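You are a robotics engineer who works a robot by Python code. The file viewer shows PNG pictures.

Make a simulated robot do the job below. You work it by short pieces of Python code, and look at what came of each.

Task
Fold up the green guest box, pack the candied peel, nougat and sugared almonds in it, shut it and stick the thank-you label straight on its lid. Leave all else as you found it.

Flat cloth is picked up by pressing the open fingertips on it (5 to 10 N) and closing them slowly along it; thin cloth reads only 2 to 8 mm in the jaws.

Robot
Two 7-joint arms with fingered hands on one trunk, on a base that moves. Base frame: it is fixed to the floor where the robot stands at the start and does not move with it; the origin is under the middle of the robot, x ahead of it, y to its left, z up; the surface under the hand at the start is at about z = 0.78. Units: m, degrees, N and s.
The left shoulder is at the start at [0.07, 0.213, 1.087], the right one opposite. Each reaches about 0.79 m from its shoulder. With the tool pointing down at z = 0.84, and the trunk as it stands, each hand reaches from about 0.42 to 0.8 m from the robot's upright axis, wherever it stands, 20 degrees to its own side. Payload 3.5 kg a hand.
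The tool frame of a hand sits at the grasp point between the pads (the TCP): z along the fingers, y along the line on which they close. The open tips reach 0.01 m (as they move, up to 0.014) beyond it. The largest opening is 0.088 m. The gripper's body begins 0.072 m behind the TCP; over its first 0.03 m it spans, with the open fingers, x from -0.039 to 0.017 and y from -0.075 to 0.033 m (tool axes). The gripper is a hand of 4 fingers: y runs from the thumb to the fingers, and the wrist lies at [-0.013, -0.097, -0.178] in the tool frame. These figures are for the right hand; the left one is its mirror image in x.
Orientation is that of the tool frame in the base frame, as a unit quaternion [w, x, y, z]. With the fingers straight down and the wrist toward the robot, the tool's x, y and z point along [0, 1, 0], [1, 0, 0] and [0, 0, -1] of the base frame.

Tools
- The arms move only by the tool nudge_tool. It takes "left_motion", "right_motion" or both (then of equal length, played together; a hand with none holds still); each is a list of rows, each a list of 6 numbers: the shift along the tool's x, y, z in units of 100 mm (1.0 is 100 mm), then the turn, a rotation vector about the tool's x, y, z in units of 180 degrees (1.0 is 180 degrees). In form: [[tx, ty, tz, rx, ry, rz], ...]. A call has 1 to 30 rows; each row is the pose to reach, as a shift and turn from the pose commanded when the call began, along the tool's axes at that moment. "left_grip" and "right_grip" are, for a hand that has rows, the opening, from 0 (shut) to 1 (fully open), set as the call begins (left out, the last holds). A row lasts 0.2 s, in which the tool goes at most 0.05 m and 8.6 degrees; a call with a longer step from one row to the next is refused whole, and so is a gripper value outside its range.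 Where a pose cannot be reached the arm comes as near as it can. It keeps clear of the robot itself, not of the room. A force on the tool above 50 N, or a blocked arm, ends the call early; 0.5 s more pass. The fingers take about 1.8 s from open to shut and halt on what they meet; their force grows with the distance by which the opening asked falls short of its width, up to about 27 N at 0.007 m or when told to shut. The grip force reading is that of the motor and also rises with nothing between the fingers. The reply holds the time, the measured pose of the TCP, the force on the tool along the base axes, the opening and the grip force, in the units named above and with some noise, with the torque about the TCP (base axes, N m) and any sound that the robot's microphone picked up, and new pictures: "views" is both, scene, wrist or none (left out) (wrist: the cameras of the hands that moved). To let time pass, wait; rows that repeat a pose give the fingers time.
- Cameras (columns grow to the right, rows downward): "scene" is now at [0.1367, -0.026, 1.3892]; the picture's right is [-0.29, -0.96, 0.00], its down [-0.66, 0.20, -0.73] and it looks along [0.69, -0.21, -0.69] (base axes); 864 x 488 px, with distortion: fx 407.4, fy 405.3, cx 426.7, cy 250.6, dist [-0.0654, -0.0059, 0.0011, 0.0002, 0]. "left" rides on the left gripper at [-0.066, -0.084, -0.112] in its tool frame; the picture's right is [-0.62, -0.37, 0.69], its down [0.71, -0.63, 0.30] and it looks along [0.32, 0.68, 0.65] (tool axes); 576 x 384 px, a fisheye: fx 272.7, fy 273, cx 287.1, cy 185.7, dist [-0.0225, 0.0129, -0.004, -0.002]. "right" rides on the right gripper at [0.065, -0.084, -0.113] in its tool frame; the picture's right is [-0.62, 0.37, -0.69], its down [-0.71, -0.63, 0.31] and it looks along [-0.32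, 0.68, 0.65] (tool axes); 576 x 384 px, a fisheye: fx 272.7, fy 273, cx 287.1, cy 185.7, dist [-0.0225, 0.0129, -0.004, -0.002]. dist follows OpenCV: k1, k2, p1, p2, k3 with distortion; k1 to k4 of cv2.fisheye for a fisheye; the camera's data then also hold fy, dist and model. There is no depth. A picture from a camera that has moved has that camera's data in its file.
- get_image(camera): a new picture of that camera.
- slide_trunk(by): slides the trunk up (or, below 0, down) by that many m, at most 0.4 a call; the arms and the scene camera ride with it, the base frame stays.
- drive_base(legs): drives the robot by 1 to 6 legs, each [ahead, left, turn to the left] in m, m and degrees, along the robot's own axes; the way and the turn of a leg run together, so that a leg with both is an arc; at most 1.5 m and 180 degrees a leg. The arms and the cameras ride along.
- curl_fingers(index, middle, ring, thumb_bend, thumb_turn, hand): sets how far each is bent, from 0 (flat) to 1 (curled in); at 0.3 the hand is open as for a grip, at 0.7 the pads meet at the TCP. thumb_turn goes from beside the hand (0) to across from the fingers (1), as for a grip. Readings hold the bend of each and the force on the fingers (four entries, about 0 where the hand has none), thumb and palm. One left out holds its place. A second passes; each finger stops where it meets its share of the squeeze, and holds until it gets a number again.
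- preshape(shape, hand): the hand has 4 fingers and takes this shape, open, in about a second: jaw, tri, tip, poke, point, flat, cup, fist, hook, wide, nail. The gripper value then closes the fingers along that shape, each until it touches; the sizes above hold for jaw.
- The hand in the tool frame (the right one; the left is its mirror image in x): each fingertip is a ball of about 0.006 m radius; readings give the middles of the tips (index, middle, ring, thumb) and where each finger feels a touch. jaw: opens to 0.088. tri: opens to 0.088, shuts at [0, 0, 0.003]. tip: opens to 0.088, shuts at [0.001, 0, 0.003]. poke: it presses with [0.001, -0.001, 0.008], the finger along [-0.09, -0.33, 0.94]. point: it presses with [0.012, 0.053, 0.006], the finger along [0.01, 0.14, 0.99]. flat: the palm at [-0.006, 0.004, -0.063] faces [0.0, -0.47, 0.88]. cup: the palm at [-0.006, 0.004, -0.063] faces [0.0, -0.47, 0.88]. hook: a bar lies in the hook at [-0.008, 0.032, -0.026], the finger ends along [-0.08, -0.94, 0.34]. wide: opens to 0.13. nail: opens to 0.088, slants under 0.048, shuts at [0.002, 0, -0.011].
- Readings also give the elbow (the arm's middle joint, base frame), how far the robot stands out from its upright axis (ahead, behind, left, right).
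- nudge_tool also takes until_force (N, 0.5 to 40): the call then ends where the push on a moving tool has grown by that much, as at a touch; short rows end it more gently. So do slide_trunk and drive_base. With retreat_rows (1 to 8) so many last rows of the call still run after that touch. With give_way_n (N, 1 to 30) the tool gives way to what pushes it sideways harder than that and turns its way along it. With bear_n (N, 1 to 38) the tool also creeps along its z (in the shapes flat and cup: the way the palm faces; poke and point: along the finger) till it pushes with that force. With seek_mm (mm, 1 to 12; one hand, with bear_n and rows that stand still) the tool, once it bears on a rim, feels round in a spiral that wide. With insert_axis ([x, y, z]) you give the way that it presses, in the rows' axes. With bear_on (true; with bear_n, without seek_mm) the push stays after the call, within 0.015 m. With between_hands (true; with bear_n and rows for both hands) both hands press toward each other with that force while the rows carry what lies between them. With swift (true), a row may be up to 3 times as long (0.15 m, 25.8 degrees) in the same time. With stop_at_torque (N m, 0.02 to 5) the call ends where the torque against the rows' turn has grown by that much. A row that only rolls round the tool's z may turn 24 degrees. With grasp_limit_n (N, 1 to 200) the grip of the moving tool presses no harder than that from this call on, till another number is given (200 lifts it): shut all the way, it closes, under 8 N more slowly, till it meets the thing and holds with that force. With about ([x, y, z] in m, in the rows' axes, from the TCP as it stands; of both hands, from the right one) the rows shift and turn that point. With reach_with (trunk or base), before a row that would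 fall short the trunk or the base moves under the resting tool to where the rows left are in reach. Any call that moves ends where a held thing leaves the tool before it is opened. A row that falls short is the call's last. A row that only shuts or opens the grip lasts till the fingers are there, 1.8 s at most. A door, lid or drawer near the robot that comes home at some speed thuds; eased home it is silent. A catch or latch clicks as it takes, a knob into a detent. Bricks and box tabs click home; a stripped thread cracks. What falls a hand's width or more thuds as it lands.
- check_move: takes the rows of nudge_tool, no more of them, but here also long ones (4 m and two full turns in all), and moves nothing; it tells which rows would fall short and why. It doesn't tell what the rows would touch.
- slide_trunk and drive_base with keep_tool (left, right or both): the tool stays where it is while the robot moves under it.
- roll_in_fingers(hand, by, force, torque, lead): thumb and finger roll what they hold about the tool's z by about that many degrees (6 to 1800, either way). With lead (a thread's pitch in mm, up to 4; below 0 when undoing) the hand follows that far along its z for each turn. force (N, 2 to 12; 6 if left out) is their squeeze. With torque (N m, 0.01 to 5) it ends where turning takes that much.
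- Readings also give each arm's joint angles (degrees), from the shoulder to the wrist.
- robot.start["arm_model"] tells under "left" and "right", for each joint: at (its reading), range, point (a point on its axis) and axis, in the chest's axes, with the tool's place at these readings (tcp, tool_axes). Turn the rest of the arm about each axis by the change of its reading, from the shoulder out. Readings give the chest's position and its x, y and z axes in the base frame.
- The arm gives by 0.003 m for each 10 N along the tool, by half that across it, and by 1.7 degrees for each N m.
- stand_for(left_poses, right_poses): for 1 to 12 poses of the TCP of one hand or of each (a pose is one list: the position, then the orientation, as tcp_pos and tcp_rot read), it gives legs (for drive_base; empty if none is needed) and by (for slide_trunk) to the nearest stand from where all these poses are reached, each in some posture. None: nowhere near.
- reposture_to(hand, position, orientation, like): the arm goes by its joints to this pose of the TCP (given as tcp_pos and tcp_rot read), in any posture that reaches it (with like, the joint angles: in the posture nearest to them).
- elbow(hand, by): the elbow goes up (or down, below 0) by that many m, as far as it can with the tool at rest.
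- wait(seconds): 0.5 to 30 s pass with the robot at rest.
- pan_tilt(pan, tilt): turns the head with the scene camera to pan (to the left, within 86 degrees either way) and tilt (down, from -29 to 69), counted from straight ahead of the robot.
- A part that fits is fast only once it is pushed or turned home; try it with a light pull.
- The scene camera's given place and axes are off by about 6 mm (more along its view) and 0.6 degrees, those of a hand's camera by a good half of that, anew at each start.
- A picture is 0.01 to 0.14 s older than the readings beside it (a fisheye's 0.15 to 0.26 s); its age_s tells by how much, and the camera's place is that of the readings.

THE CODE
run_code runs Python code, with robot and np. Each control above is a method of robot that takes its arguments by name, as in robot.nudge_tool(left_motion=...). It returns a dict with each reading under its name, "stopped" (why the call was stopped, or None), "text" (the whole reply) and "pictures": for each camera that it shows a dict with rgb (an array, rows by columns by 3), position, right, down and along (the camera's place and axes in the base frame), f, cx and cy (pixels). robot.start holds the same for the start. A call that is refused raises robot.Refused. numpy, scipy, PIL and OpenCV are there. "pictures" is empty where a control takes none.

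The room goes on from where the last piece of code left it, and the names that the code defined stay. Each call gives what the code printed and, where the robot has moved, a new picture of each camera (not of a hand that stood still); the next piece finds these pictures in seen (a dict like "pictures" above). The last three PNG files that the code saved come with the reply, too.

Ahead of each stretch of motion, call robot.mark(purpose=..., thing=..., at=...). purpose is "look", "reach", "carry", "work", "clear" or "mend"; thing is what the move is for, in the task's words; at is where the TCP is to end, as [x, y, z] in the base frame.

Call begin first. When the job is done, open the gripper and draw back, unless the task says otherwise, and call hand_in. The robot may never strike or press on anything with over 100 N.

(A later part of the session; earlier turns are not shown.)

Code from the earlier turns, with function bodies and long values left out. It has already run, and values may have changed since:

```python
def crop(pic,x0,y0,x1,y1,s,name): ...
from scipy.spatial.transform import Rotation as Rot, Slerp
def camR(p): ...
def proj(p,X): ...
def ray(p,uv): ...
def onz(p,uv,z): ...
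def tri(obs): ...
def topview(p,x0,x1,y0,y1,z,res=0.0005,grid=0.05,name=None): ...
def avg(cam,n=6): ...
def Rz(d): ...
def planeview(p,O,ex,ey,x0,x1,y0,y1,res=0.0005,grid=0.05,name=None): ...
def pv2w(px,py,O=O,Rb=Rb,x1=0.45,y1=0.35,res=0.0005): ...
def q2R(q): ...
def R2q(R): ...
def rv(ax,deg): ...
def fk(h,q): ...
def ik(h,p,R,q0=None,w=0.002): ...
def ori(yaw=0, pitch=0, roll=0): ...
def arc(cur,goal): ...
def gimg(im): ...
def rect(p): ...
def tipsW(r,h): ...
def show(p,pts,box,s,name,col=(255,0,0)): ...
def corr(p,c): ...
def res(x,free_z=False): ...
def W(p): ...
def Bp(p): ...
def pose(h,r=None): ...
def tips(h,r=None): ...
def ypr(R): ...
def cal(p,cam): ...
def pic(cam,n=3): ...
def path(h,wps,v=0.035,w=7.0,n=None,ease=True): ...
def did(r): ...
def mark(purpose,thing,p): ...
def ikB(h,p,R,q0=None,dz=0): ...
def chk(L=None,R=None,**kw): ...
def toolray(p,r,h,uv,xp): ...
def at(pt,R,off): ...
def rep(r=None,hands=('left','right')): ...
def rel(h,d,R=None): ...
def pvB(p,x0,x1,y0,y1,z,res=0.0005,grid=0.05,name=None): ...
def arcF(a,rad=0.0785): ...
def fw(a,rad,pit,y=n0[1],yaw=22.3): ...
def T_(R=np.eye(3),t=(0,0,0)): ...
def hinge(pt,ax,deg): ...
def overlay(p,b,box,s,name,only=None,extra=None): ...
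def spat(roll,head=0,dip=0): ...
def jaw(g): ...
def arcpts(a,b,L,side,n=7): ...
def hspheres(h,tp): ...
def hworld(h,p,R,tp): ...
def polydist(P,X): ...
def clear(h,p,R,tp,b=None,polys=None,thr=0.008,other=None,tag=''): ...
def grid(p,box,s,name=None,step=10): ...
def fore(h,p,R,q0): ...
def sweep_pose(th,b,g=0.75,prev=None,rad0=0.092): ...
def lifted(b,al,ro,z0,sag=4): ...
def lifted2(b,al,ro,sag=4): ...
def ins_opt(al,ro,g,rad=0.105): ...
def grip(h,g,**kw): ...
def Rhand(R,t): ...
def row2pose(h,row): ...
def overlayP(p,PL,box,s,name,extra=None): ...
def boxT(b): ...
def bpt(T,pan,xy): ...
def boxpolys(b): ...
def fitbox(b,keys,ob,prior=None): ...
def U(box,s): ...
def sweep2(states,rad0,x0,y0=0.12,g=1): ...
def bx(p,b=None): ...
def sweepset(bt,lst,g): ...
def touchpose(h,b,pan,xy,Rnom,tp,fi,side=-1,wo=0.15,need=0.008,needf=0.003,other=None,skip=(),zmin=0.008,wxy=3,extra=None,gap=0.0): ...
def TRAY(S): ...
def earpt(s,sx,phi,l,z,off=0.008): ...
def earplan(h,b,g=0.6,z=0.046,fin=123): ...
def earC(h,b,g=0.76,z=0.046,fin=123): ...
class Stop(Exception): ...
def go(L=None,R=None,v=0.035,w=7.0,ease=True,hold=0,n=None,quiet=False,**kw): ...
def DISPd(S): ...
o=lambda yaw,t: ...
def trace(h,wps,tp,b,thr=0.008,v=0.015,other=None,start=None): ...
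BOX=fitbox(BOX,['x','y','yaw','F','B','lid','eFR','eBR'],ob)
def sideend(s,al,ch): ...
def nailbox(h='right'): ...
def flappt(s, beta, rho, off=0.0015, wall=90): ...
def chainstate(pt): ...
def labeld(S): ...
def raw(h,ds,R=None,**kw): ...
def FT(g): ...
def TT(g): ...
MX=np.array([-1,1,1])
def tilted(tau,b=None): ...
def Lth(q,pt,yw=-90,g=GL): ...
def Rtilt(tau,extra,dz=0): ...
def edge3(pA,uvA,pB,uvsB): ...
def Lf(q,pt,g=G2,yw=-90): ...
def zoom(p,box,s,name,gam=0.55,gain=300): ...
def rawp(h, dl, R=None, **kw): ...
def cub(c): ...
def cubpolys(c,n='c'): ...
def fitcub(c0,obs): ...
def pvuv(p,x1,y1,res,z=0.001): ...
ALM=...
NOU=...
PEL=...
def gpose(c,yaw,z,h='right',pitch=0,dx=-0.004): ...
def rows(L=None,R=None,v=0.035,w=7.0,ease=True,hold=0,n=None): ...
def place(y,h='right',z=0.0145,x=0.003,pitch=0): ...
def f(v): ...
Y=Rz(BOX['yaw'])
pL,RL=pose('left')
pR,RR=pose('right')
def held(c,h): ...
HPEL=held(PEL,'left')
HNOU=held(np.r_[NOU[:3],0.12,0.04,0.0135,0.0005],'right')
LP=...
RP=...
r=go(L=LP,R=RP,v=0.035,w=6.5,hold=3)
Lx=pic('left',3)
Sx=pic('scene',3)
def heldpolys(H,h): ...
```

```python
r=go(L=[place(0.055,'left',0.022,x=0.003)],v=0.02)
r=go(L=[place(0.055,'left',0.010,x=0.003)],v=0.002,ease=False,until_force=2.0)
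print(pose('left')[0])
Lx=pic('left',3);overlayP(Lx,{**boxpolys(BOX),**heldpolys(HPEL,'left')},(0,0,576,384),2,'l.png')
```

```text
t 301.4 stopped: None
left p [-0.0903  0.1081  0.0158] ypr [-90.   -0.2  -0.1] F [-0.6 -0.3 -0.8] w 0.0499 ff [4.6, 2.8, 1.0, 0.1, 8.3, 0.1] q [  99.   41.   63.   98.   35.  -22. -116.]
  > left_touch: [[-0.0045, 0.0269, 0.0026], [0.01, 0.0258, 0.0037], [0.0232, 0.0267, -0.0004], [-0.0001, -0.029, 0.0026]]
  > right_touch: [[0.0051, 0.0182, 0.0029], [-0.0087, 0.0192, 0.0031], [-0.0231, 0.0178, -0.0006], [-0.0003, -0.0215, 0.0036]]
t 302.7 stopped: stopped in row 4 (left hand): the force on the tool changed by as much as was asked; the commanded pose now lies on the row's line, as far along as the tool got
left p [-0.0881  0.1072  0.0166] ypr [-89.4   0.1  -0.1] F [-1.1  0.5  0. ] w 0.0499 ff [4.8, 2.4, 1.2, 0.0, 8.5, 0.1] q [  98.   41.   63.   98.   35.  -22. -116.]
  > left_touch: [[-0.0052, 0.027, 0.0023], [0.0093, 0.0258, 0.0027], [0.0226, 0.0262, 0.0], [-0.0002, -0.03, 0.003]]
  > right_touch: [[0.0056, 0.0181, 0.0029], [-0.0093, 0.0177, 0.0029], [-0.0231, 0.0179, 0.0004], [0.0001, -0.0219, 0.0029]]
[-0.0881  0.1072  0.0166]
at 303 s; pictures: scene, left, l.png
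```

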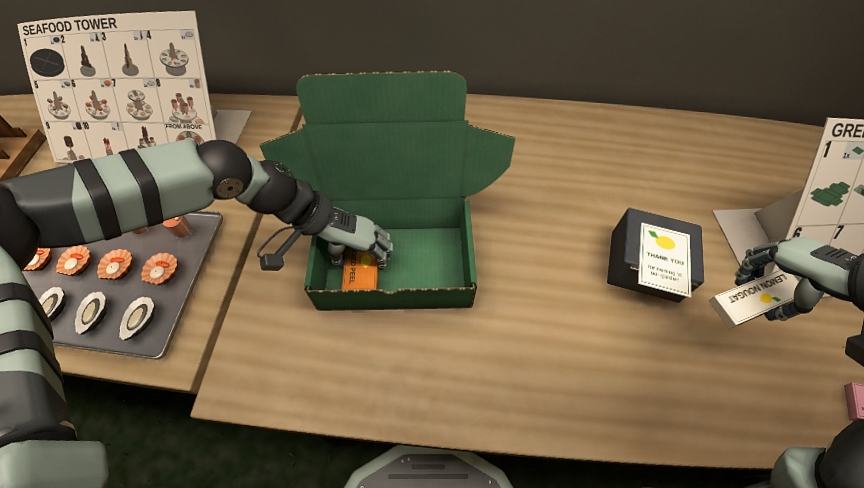

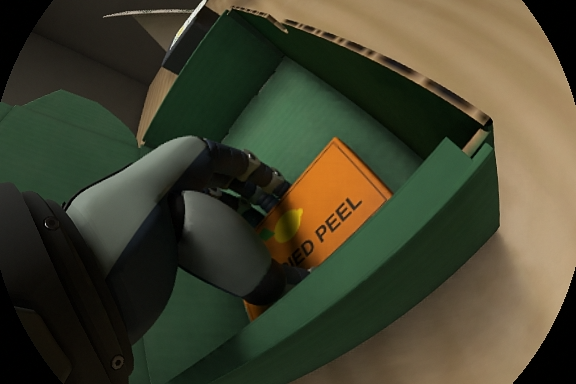

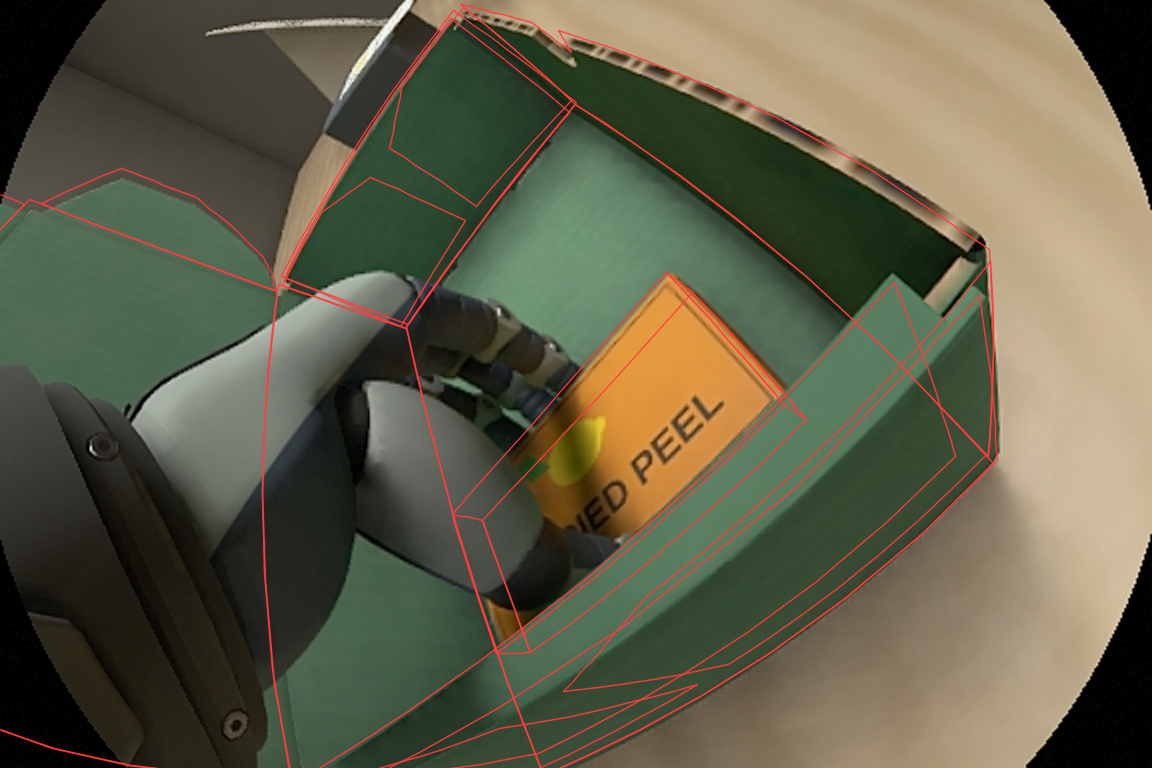

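```python
WR=np.array([-0.013,-0.097,-0.178])
def hs(h,th,dip=0,roll=0):
    # handshake pose: fingers level, heading th from +x toward the box's middle; index on top
    s=1 if h=='right' else -1;t=np.radians(th)
    z=np.array([np.cos(t),s*np.sin(t),0]);y=np.array([np.sin(t),-s*np.cos(t),0]);R=np.c_[np.cross(y,z),y,z]
    return Y@R@rv([0,1,0],-s*dip if dip else 1e-9)@rv([0,0,1],s*roll if roll else 1e-9)
def lidfr(b=None,lam=None):
    b=b or BOX;Bw=np.radians(b['B']);H=np.array([0.077+0.079*np.cos(Bw),0,0.002+0.079*np.sin(Bw)]);l=np.radians(b['B']+b['lid'] if lam is None else lam)
    return H,np.array([np.cos(l),0,np.sin(l)]),np.array([-np.sin(l),0,np.cos(l)])
def wingpt(h,u,n,s=0.09,lam=None):
    H,es,en=lidfr(lam=lam);return H+s*es+n*en+np.array([0,(1 if h=='left' else -1)*(0.111+u),0])
GW=0.9
def wingpose(h,phi,th,lam=None,d=0.059,a=0.009,gap=0.0,s=0.09,roll=0):
    p=np.radians(phi);t=np.radians(th);e=np.array([np.cos(p),np.sin(p)]);nb=np.array([np.sin(p),-np.cos(p)])
    tz=np.array([-np.sin(t),-np.cos(t)]);ty=np.array([np.cos(t),-np.sin(t)])
    c=0.068*e+(0.0075+gap)*ty+a*tz if phi<90-th else d*e+(0.0072+gap)*nb
    return at(bx(wingpt(h,c[0],c[1],s,lam)),hs(h,th,0,roll),FT(GW)*(MX if h=='left' else 1))
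def viawrist(h,a,b,n=4,bulge=(0,0,0)):
    m=WR*(MX if h=='left' else 1);sl=Slerp([0,1],Rot.from_matrix([a[1],b[1]]));w0=a[0]+a[1]@m;w1=b[0]+b[1]@m;out=[]
    for t in np.linspace(0,1,n+1)[1:]:
        R=sl(t).as_matrix();out.append((w0*(1-t)+w1*t+np.array(bulge)*np.sin(np.pi*t)-R@m,R))
    return out
up=(pose('left')[0]+[0,-0.003,0.115],pose('left')[1])
Lwait=wingpose('left',0,35,gap=0.035)
LW=[up]+viawrist('left',up,Lwait,5,bulge=(-0.02,0.08,0.02))
trace('left',LW[1:],jaw(0.9),BOX,thr=0.02,start=up)
WF=[(0,35),(10,35),(20,35),(32,36),(45,39),(60,48),(75,62),(88,75),(98,82)]
LWF=[wingpose('left',p_,t_) for p_,t_ in WF]+[wingpose('left',98,82,lam=l) for l in (100,115,130)]
chk(L=LW+LWF,v=0.1,w=12)
for p,R in LW: print(p.round(3),(p+R@(WR*MX)).round(3))
```

```text
0.25 left 
0.50 left 
0.75 left 
1.00 left 
1.25 left 
1.50 left 
1.75 left 
2.00 left rng-tuck 15, rng-lid 15, rngT-lid 16, rngT-tuck 16
2.25 left rngT-lid 7, rng-tuck 7, rngT-tuck 7, rng-lid 8, midT-tuck 16, midT-lid 16, mid-tuck 17, mid-lid 20
2.50 left rngT-tuck -1, rngT-lid -1, rng-tuck -1, rng-lid 4, midT-tuck 7, mid-tuck 8, midT-lid 9, rng-wL 12, rngT-wL 13
2.75 left rngT-lid -6, rngT-tuck -6, midT-tuck -2, mid-tuck 1, midT-lid 1, rngT-wL 5, rng-tuck 5, rng-lid 6, idxT-tuck 9
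3.00 left midT-tuck -7, rngT-lid -1, idxT-tuck -1, rngT-tuck 0, midT-lid 1, rngT-wL 3, idx-tuck 7, mid-tuck 9, idxT-lid 12
3.25 left idxT-tuck -4, midT-lid 3, midT-tuck 5, rngT-wL 9, idxT-lid 9, midT-wL 9, rngT-lid 11, rngT-tuck 15, idx-tuck 16
3.50 left idxT-tuck 13, idxT-lid 13, rngT-wL 15, midT-wL 16, midT-lid 16, idxT-wL 19
3.75 left 
4.00 left 
4.25 left 
4.50 left 
4.75 left 
5.00 left thbT-wL 13
every row is in reach
[-0.088  0.104  0.132] [-0.076  0.202  0.309]
[-0.094  0.103  0.163] [-0.112  0.258  0.292]
[-0.075  0.12   0.2  ] [-0.145  0.297  0.271]
[-0.041  0.15   0.223] [-0.169  0.306  0.242]
[-0.01   0.187  0.218] [-0.187  0.287  0.206]
[0.002 0.227 0.178] [-0.2    0.249  0.165]
at 303 s; pictures: scene
```

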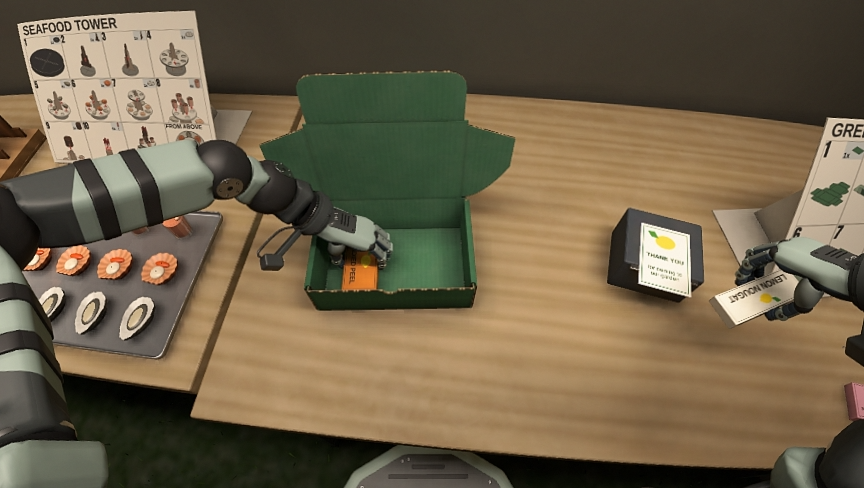

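```python
def viatcp(a,b,pts):
    sl=Slerp([0,1],Rot.from_matrix([a[1],b[1]]));n=len(pts)+1
    return [(np.array(p,float),sl((i+1)/n).as_matrix()) for i,p in enumerate(pts)]+[b]
Lwait=(np.array([-0.055,0.27,0.18]),hs('left',35))
LW=[up]+viatcp(up,Lwait,[(-0.09,0.14,0.16),(-0.088,0.19,0.175),(-0.08,0.23,0.18),(-0.068,0.255,0.18)])
trace('left',LW[1:],jaw(0.9),BOX,thr=0.03,start=up)
chk(L=LW+LWF,v=0.1,w=12)
RP=[(np.array([-0.17,-0.24,0.165]),ori(58,0)),(np.array([-0.11,-0.06,0.145]),ori(84,0)),place(-0.028,z=0.11,x=0.002)]
chk(R=RP+[place(-0.028,x=0.002),place(0.010,x=0.002)])
```

```text
0.25 left 
0.50 left 
0.75 left 
1.00 left 
1.25 left 
1.50 left 
1.75 left rng-wL 28, rngT-wL 29, rngT-lid 29
2.00 left rng-wL 25, rngT-wL 26
2.25 left rng-wL 22, rngT-wL 23
2.50 left rngT-wL 20, rng-wL 21, midT-wL 28
2.75 left rngT-wL 19, rng-wL 25, midT-wL 25, mid-wL 30
3.00 left rngT-wL 21, midT-wL 25
3.25 left midT-wL 24, rngT-wL 25, idxT-wL 29
3.50 left midT-wL 28, idxT-wL 30
3.75 left 
4.00 left 
4.25 left 
4.50 left 
4.75 left 
5.00 left 
every row is in reach
every row is in reach
at 303 s; pictures: scene
```

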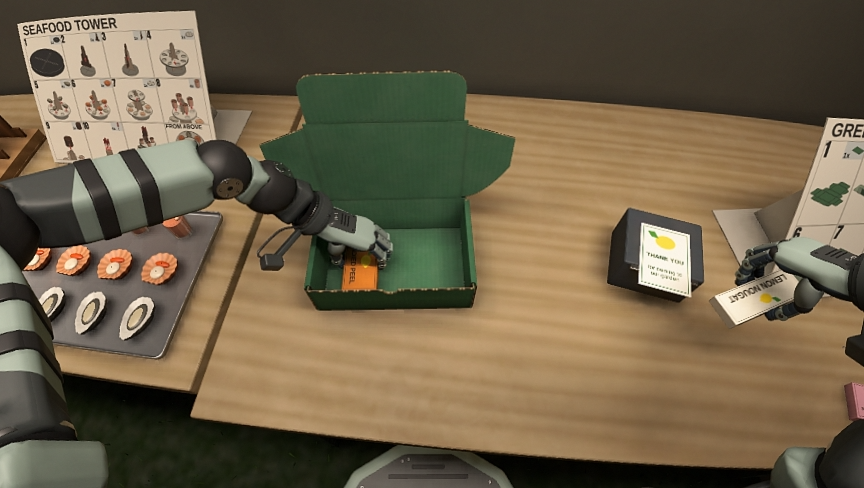

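```python
mark('clear','candied peel',Lwait[0])
r=grip('left',0.72)
r=go(L=[up],v=0.03)
RP=[(np.array([-0.17,-0.24,0.165]),ori(58,0)),(np.array([-0.11,-0.06,0.145]),ori(84,0)),place(-0.018,z=0.11,x=0.002)]
mark('carry','nougat (into the box)',place(0.008,x=0.002)[0])
r=go(L=LW[1:],R=RP,v=0.035,w=7.3,left_grip=GW)
Rx=pic('right',3);Sx=pic('scene',3)
PELb=np.r_[bx([0.003,0.055,0])[:2],BOX['yaw'],PEL[3:6],0.003]
overlayP(Rx,{**boxpolys(BOX),**heldpolys(HNOU,'right'),**cubpolys(PELb)},(0,0,576,384),2,'r.png')
overlayP(Sx,{**boxpolys(BOX),**heldpolys(HNOU,'right'),**cubpolys(PELb)},(250,50,530,320),4,'s.png')
```

```text
t 303.9 stopped: None
left p [-0.0893  0.1082  0.0155] ypr [-89.4   0.2  -0.1] F [0.1 0.4 0.4] w 0.0634 ff [0.0, 0.0, 0.1, 0.0, 0.0, 0.1] q [  98.   41.   63.   98.   35.  -22. -116.]
  > left_mean force: [-0.17, 0.0, 0.05]
  > right_mean force: [0.24, 0.03, -0.87]
  > right_touch: [[0.0047, 0.0192, 0.0032], [-0.0097, 0.0177, 0.0029], [-0.0225, 0.0183, 0.0012], [0.0005, -0.0219, 0.003]]
t 305.2 stopped: None
left p [-0.0882  0.1059  0.1332] ypr [-89.4   0.2  -0.1] F [-0.7  0.2 -0.1] w 0.0637 ff [0.0, 0.0, 0.0, 0.1, 0.0, 0.0] q [ 112.   43.   69.  102.   44.  -31. -108.]
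  > right_touch: [[0.0047, 0.0186, 0.0035], [-0.0099, 0.0178, 0.0027], [-0.0214, 0.0187, 0.0013], [-0.0013, -0.0215, 0.0031]]
t 311.4 stopped: None
left p [-0.0544  0.2662  0.1804] ypr [ 55.1   0.1 -89.8] F [ 0.  -0.5 -0.4] w 0.0805 ff [0.0, 0.0, 0.0, 0.0, 0.0, 0.1] q [ 64.  72.  65. 133. -74.  38. -52.]
right p [-0.0909  0.0352  0.108 ] ypr [90.   0.  -0.1] F [-0.3  0.3 -1.5] w 0.0335 ff [5.4, 2.3, 1.1, 0.0, 8.8, 0.1] q [133. -12.   7.  95. -41. -20. -55.]
  > right_touch: [[0.0046, 0.0177, 0.0032], [-0.0092, 0.018, 0.0031], [-0.0236, 0.0188, 0.0016], [-0.0002, -0.0215, 0.0028]]
at 311 s; pictures: scene, right, left, r.png, s.png
```

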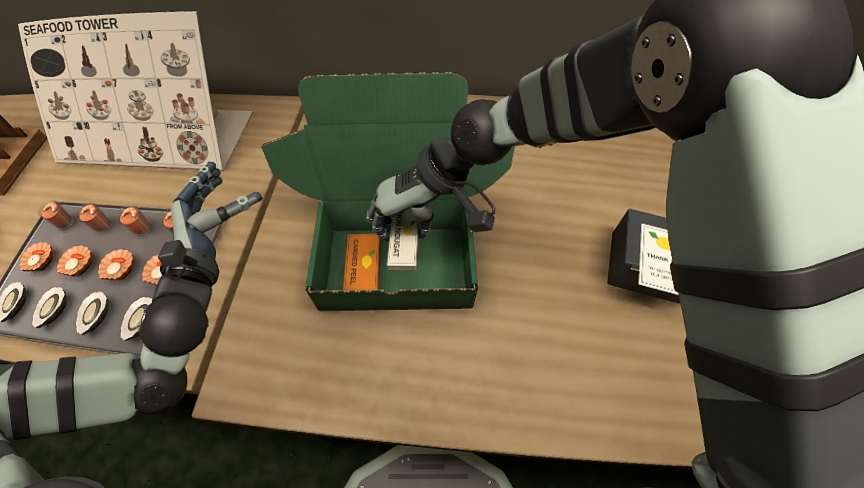

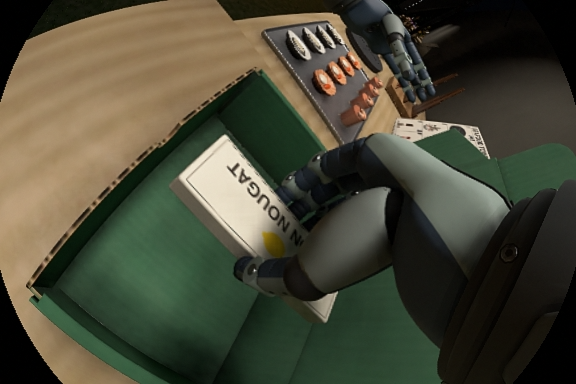

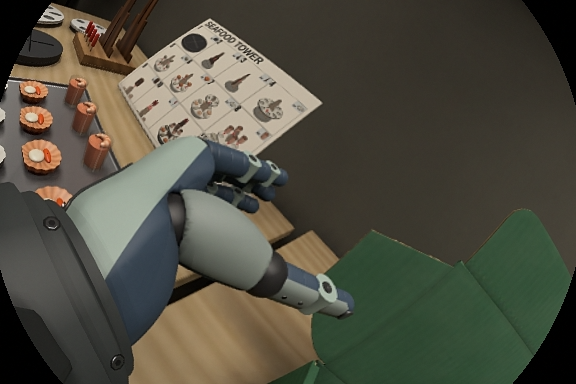

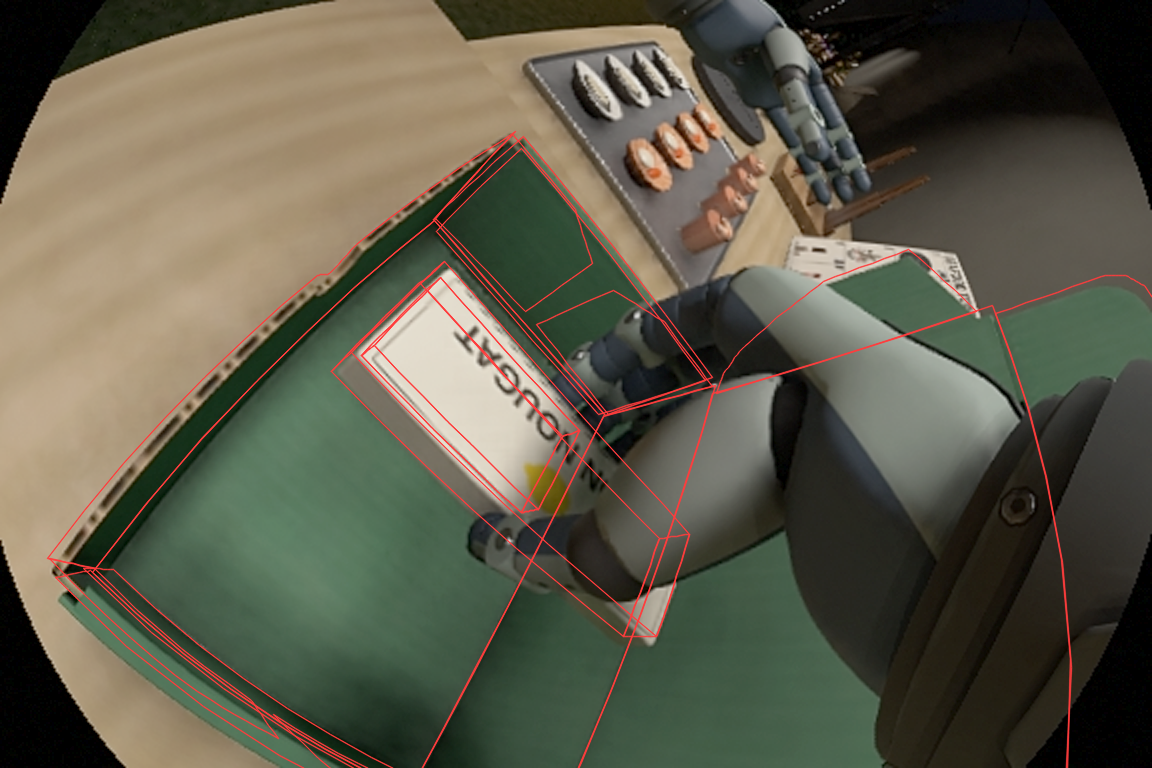

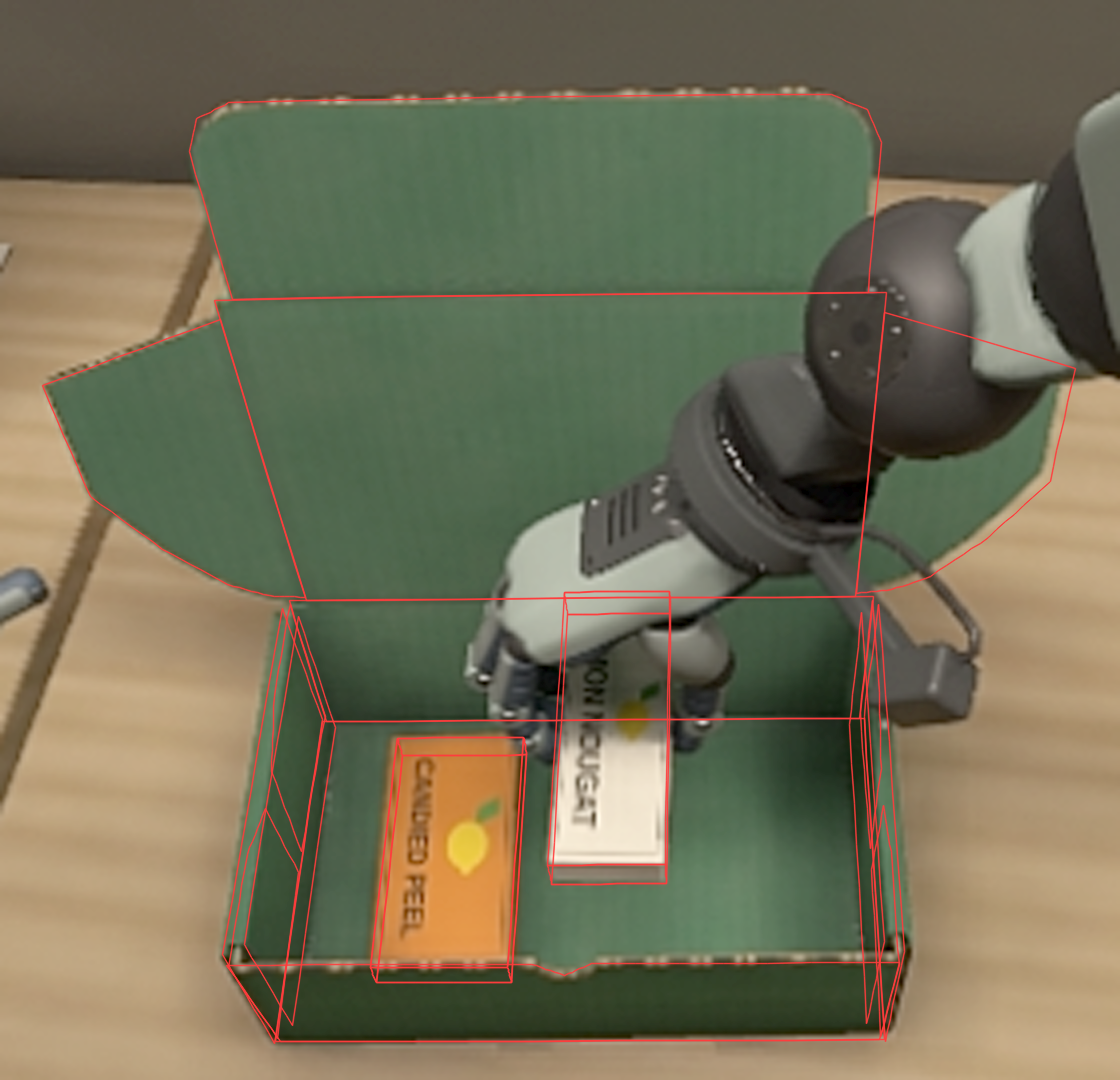

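```python
r=go(R=[place(-0.016,z=0.023,x=0.002)],v=0.02)
r=go(R=[place(-0.010,z=0.008,x=0.002)],v=0.002,ease=False,until_force=2.0)
p,R=pose('right');print(Y.T@(p-bx([0,0,0])))
dy=0.008-(Y.T@(p-bx([0,0,0])))[1]
r=raw('right',[Y@[0,dy*t,0.0006] for t in (0.1,0.3,0.55,0.8,0.95,1)],Y@ori(90,0))
Rx=pic('right',3);Sx=pic('scene',3)
overlayP(Rx,{**boxpolys(BOX),**heldpolys(HNOU,'right')},(0,0,576,384),2,'r.png')
```

```text
t 312.8 stopped: None
right p [-0.0875  0.0369  0.0252] ypr [90.   0.  -0.1] F [-0.6  0.2 -0.3] w 0.0335 ff [5.5, 2.3, 1.1, 0.1, 8.8, 0.0] q [120. -12.   8.  91. -36. -15. -62.]
  > right_touch: [[0.0049, 0.0174, 0.0029], [-0.009, 0.0178, 0.0029], [-0.0232, 0.0181, 0.0013], [-0.0001, -0.0227, 0.0035]]
t 314.9 stopped: stopped in row 8 (right hand): the force on the tool changed by as much as was asked; the commanded pose now lies on the row's line, as far along as the tool got
right p [-0.0883  0.0403  0.0137] ypr [90.4 -0.   0. ] F [ 0.2 -0.7 -0.1] w 0.0344 ff [5.3, 2.5, 0.9, 0.1, 8.8, 0.0] q [118. -13.   8.  89. -36. -14. -62.]
  > right_touch: [[0.0061, 0.018, 0.0034], [-0.0093, 0.0187, 0.0028], [-0.023, 0.0176, 0.0001], [-0.0013, -0.022, 0.0018]]
[-0.0009 -0.0132  0.0137]
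t 316.3 stopped: None
right p [-0.0889  0.0612  0.0135] ypr [90.4 -0.   0. ] F [-0.2  0.2  0.8] w 0.0344 ff [5.1, 3.2, 0.7, 0.0, 9.1, 0.0] q [117. -12.  13.  88. -31. -15. -62.]
  > right_touch: [[0.0045, 0.0187, 0.0025], [-0.0088, 0.0176, 0.0029], [-0.0229, 0.0184, 0.0003], [-0.0009, -0.0218, 0.0017]]
at 316 s; pictures: scene, right, r.png
```

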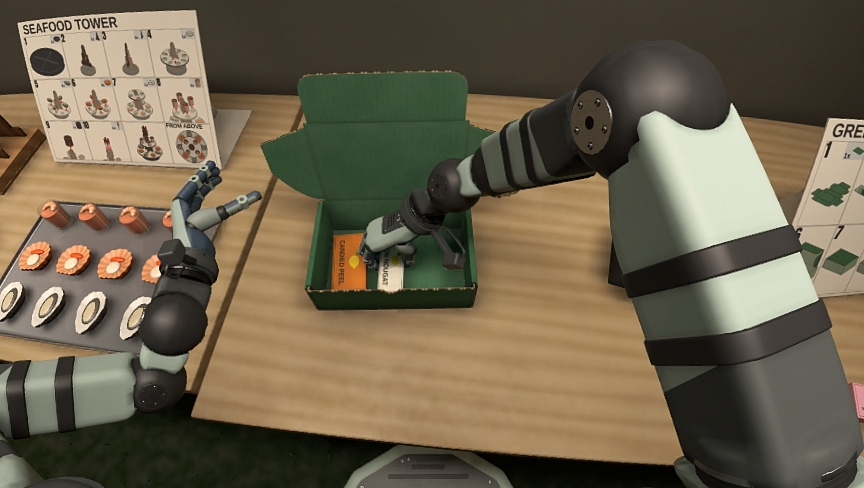

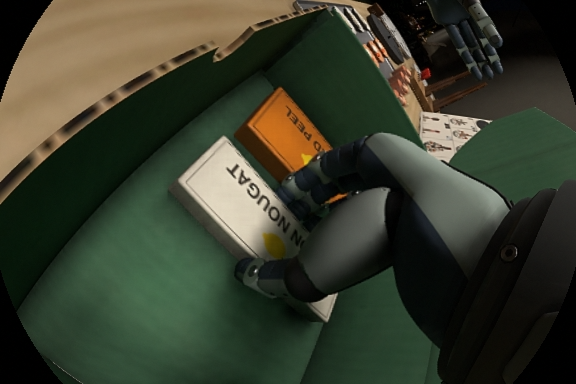

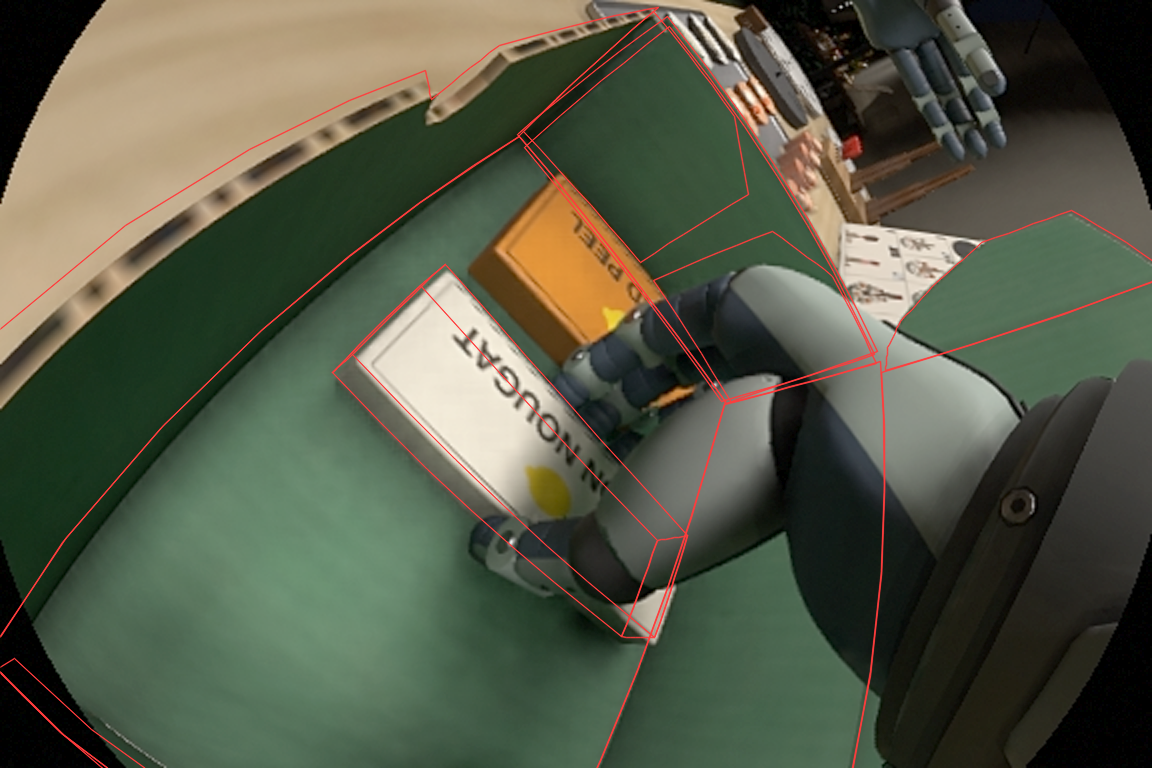

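```python
ALM[:2]+=[-0.002,-0.002]
mark('clear','nougat',pose('right')[0]+[0,0,0.1])
r=grip('right',0.53)
RP=[rel('right',[0,-0.002,0.05]),(np.array([-0.095,0.02,0.125]),ori(89,0)),(np.array([-0.12,-0.10,0.155]),ori(82,0))]
RP2=[(np.array([-0.18,-0.28,0.165]),ori(55,0)),(np.array([-0.27,-0.52,0.14]),ori(10,0)),gpose(ALM,ALM[2]-90,0.06)]
chk(R=RP+RP2+[gpose(ALM,ALM[2]-90,0.0135)],v=0.06,w=10)
mark('reach','sugared almonds',gpose(ALM,ALM[2]-90,0.0135)[0])
r=go(R=RP,v=0.03,ease=False)
r=go(R=RP2,v=0.04,w=7,right_grip=0.88)
Rx=pic('right',3);Sx=pic('scene',4)
overlayP(Rx,cubpolys(ALM),(100,120,340,360),4,'r.png')
overlayP(Sx,boxpolys(BOX),(250,50,530,320),4,'s.png')
```

```text
t 317.7 stopped: None
right p [-0.0888  0.0613  0.0133] ypr [90.4 -0.   0. ] F [ 0.3 -0.4  0.6] w 0.0462 ff [0.1, 0.1, 0.0, 0.1, 0.0, 0.0] q [117. -12.  13.  88. -31. -15. -62.]
  > left_mean force: [0.15, 0.06, -0.13]
  > right_mean force: [-0.11, -0.46, 0.57]
every row is in reach
t 320.0 stopped: None
right p [-0.1178 -0.0995  0.1558] ypr [82.1  0.1 -0.1] F [ 0.1 -0.1 -0.1] w 0.0462 ff [0.1, 0.0, 0.1, 0.1, 0.1, 0.1] q [148.   6.  -2. 114. -37. -25. -68.]
t 325.0 stopped: None
right p [-0.3406 -0.6712  0.0615] ypr [-15.9  -0.3  -0.2] F [-0.7 -1.6  0. ] w 0.0773 ff [0.0, 0.1, 0.0, 0.0, 0.1, 0.0] q [152.  57. -88.  85. -61.  -8. -43.]
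at 325 s; pictures: scene, right, r.png, s.png
```

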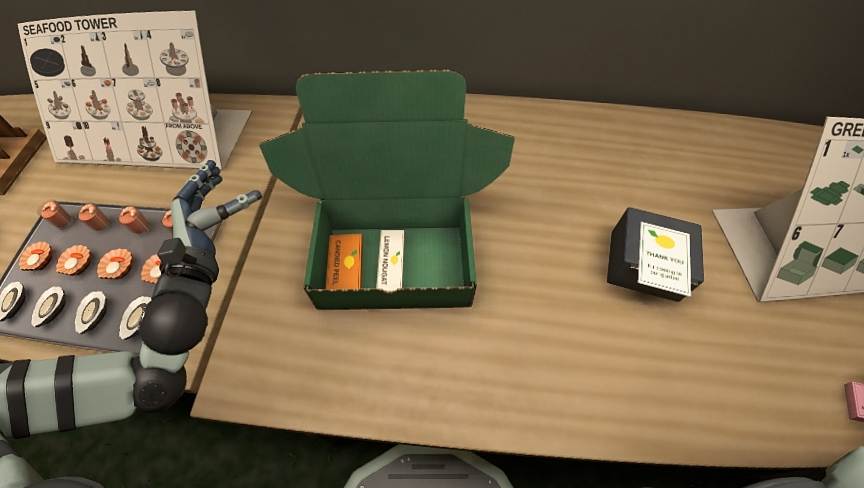

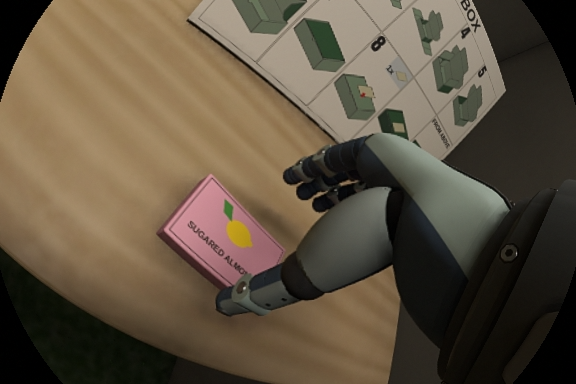

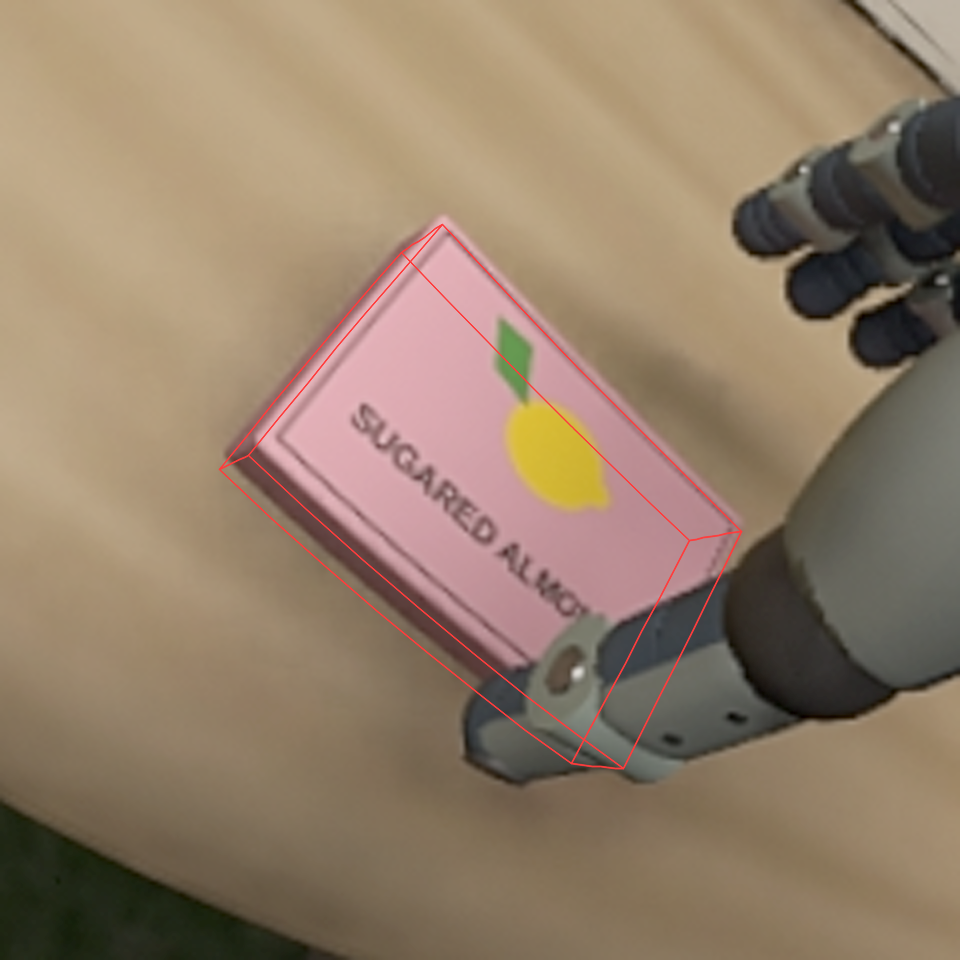

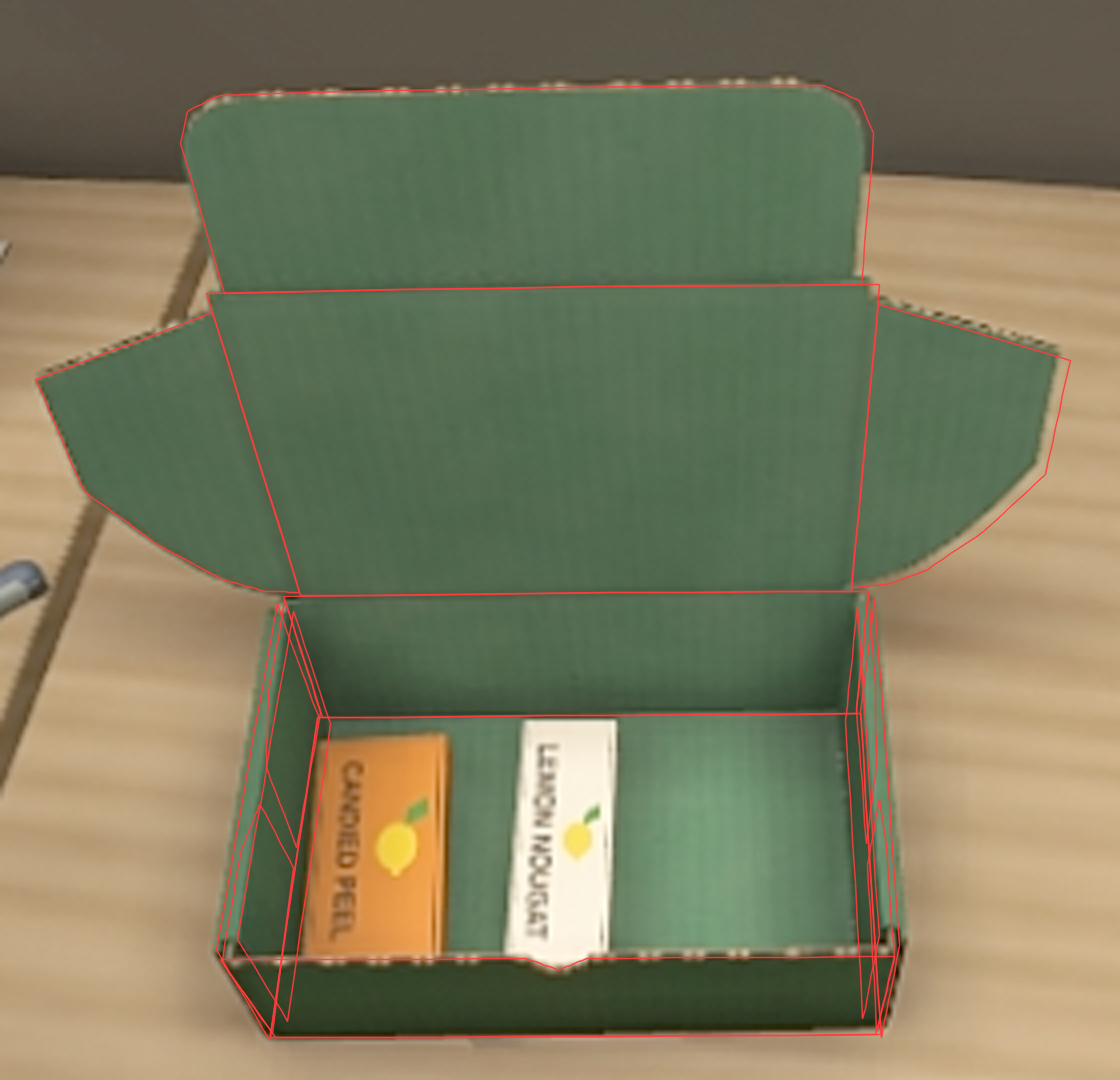

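```python
Sx=pic('scene',8)
grid(Sx,(295,185,485,320),6,'s.png')
overlayP(Sx,boxpolys(BOX),(295,185,485,320),6,'s2.png')
```

```text
at 325 s; pictures: s.png, s2.png
```

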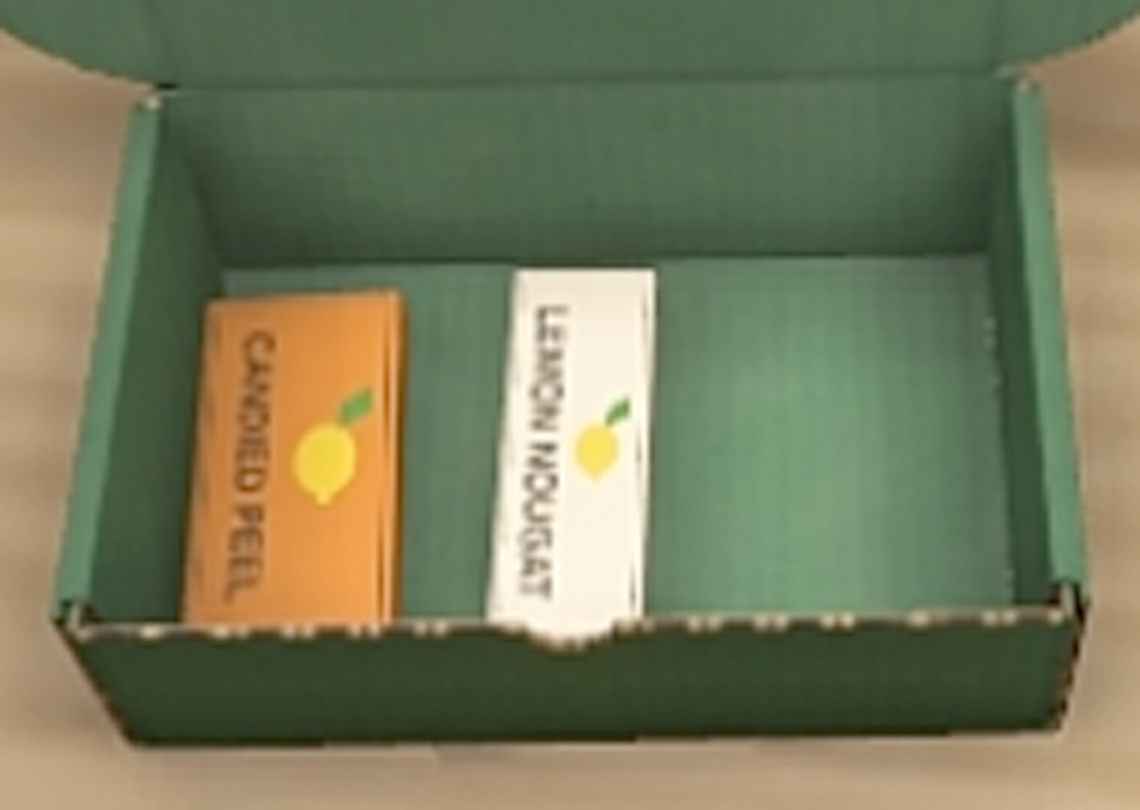

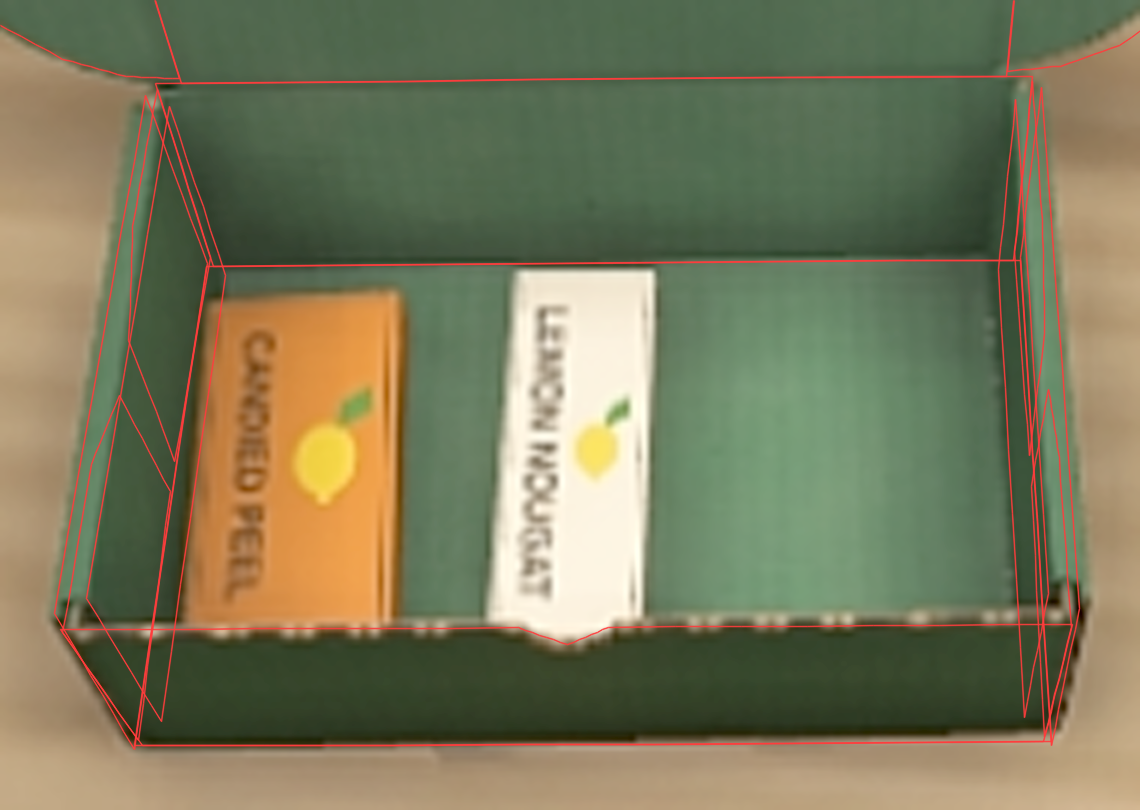

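```python
us=U((295,185),6)
ob=[(Sx,'base',(-0.078,0.121),us(133,742)),(Sx,'base',(-0.078,-0.121),us(1058,728)),(Sx,'base',(0.076,0.1135),us(222,268)),(Sx,'base',(0.076,-0.1135),us(988,255)),(Sx,'F',(-0.156,0.118),us(72,630)),(Sx,'F',(-0.156,-0.118),us(1076,613)),(Sx,'F',(-0.1455,0),us(572,646)),(Sx,'B',(0.156,0.118),us(152,92)),(Sx,'B',(0.156,-0.118),us(1022,76))]
BOX=fitbox(BOX,['x','y','yaw','F','B'],ob);Y=Rz(BOX['yaw'])
def inbox(p,uv,z): return Y.T@(Bp(onz(p,uv,W([0,0,z])[2])[0])-bx([0,0,0]))
for nm,uv,z in [('peel BL',us(208,301),0.017),('peel BR',us(399,289),0.017),('peel L',us(184,620),0.017),('peel R',us(394,618),0.017),('nou BL',us(515,269),0.0165),('nou BR',us(656,269),0.0165),('nou R',us(644,615),0.0165),('bridge L in',us(92,600),0.083),('bridge L out',us(58,605),0.083),('bridge R in',us(1050,585),0.083),('bridge R out',us(1086,590),0.083),('bridge L in back',us(162,112),0.083),('bridge R in back',us(1012,100),0.083)]:
    print(nm,inbox(Sx,uv,z).round(4))
```

```text
{'x': -0.0849, 'y': 0.0537, 'yaw': 1.0746, 'F': 85.1048, 'B': 89.2149} res [0.8 0.2 0.4 1.1 1.4 0.2 1.  0.7 0.9]
peel BL [0.0533 0.1124 0.017 ]
peel BR [0.0561 0.058  0.017 ]
peel L [-0.0486  0.1078  0.017 ]
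peel R [-0.0491  0.0523  0.017 ]
nou BL [0.0626 0.0252 0.0165]
nou BR [ 0.0616 -0.0153  0.0165]
nou R [-0.0494 -0.0134  0.0165]
bridge L in [-0.0764  0.1118  0.083 ]
bridge L out [-0.0776  0.1197  0.083 ]
bridge R in [-0.0773 -0.1124  0.083 ]
bridge R out [-0.0788 -0.1207  0.083 ]
bridge L in back [0.0697 0.1127 0.083 ]
bridge R in back [ 0.0678 -0.1131  0.083 ]
at 325 s; pictures: none, as the robot has not moved
```

```python
ALM[:2]+=[0.002,0.0]
r=go(R=[gpose(ALM,ALM[2]-90,0.0135)],v=0.012)
print(tips('right').round(4))
r=did(robot.nudge_tool(right_motion=[[0]*6]*11,right_grip=0.0,grasp_limit_n=9));rep(r,['right'])
Rx=pic('right',3);overlayP(Rx,cubpolys(ALM),(100,100,340,340),4,'r.png')
```

```text
t 326.4 stopped: None
right p [-0.3393 -0.6736  0.0141] ypr [-15.9   0.3  -0. ] F [-0.2 -0.1 -0.2] w 0.0773 ff [0.0, 0.0, 0.0, 0.0, 0.0, 0.0] q [149.  64. -82.  81. -57.  -6. -46.]
[[-0.2943 -0.6816  0.0117]
 [-0.2984 -0.6943  0.0114]
 [-0.3022 -0.7075  0.0128]
 [-0.3826 -0.6608  0.0115]]
t 330.0 stopped: None
right p [-0.3394 -0.6733  0.0143] ypr [-15.9   0.3  -0. ] F [-0.1  1.1 -0.2] w 0.0497 ff [4.5, 2.5, 1.7, 0.1, 8.7, 0.0] q [149.  64. -82.  81. -57.  -6. -46.]
  > left_mean force: [0.21, -0.04, 0.04]
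  > right_mean force: [0.04, -0.1, 0.21]
  > right_touch: [[0.005, 0.0256, 0.0028], [-0.0091, 0.0264, 0.0026], [-0.023, 0.0267, 0.0006], [-0.0005, -0.0292, 0.0019]]
at 330 s; pictures: scene, right, r.png
```

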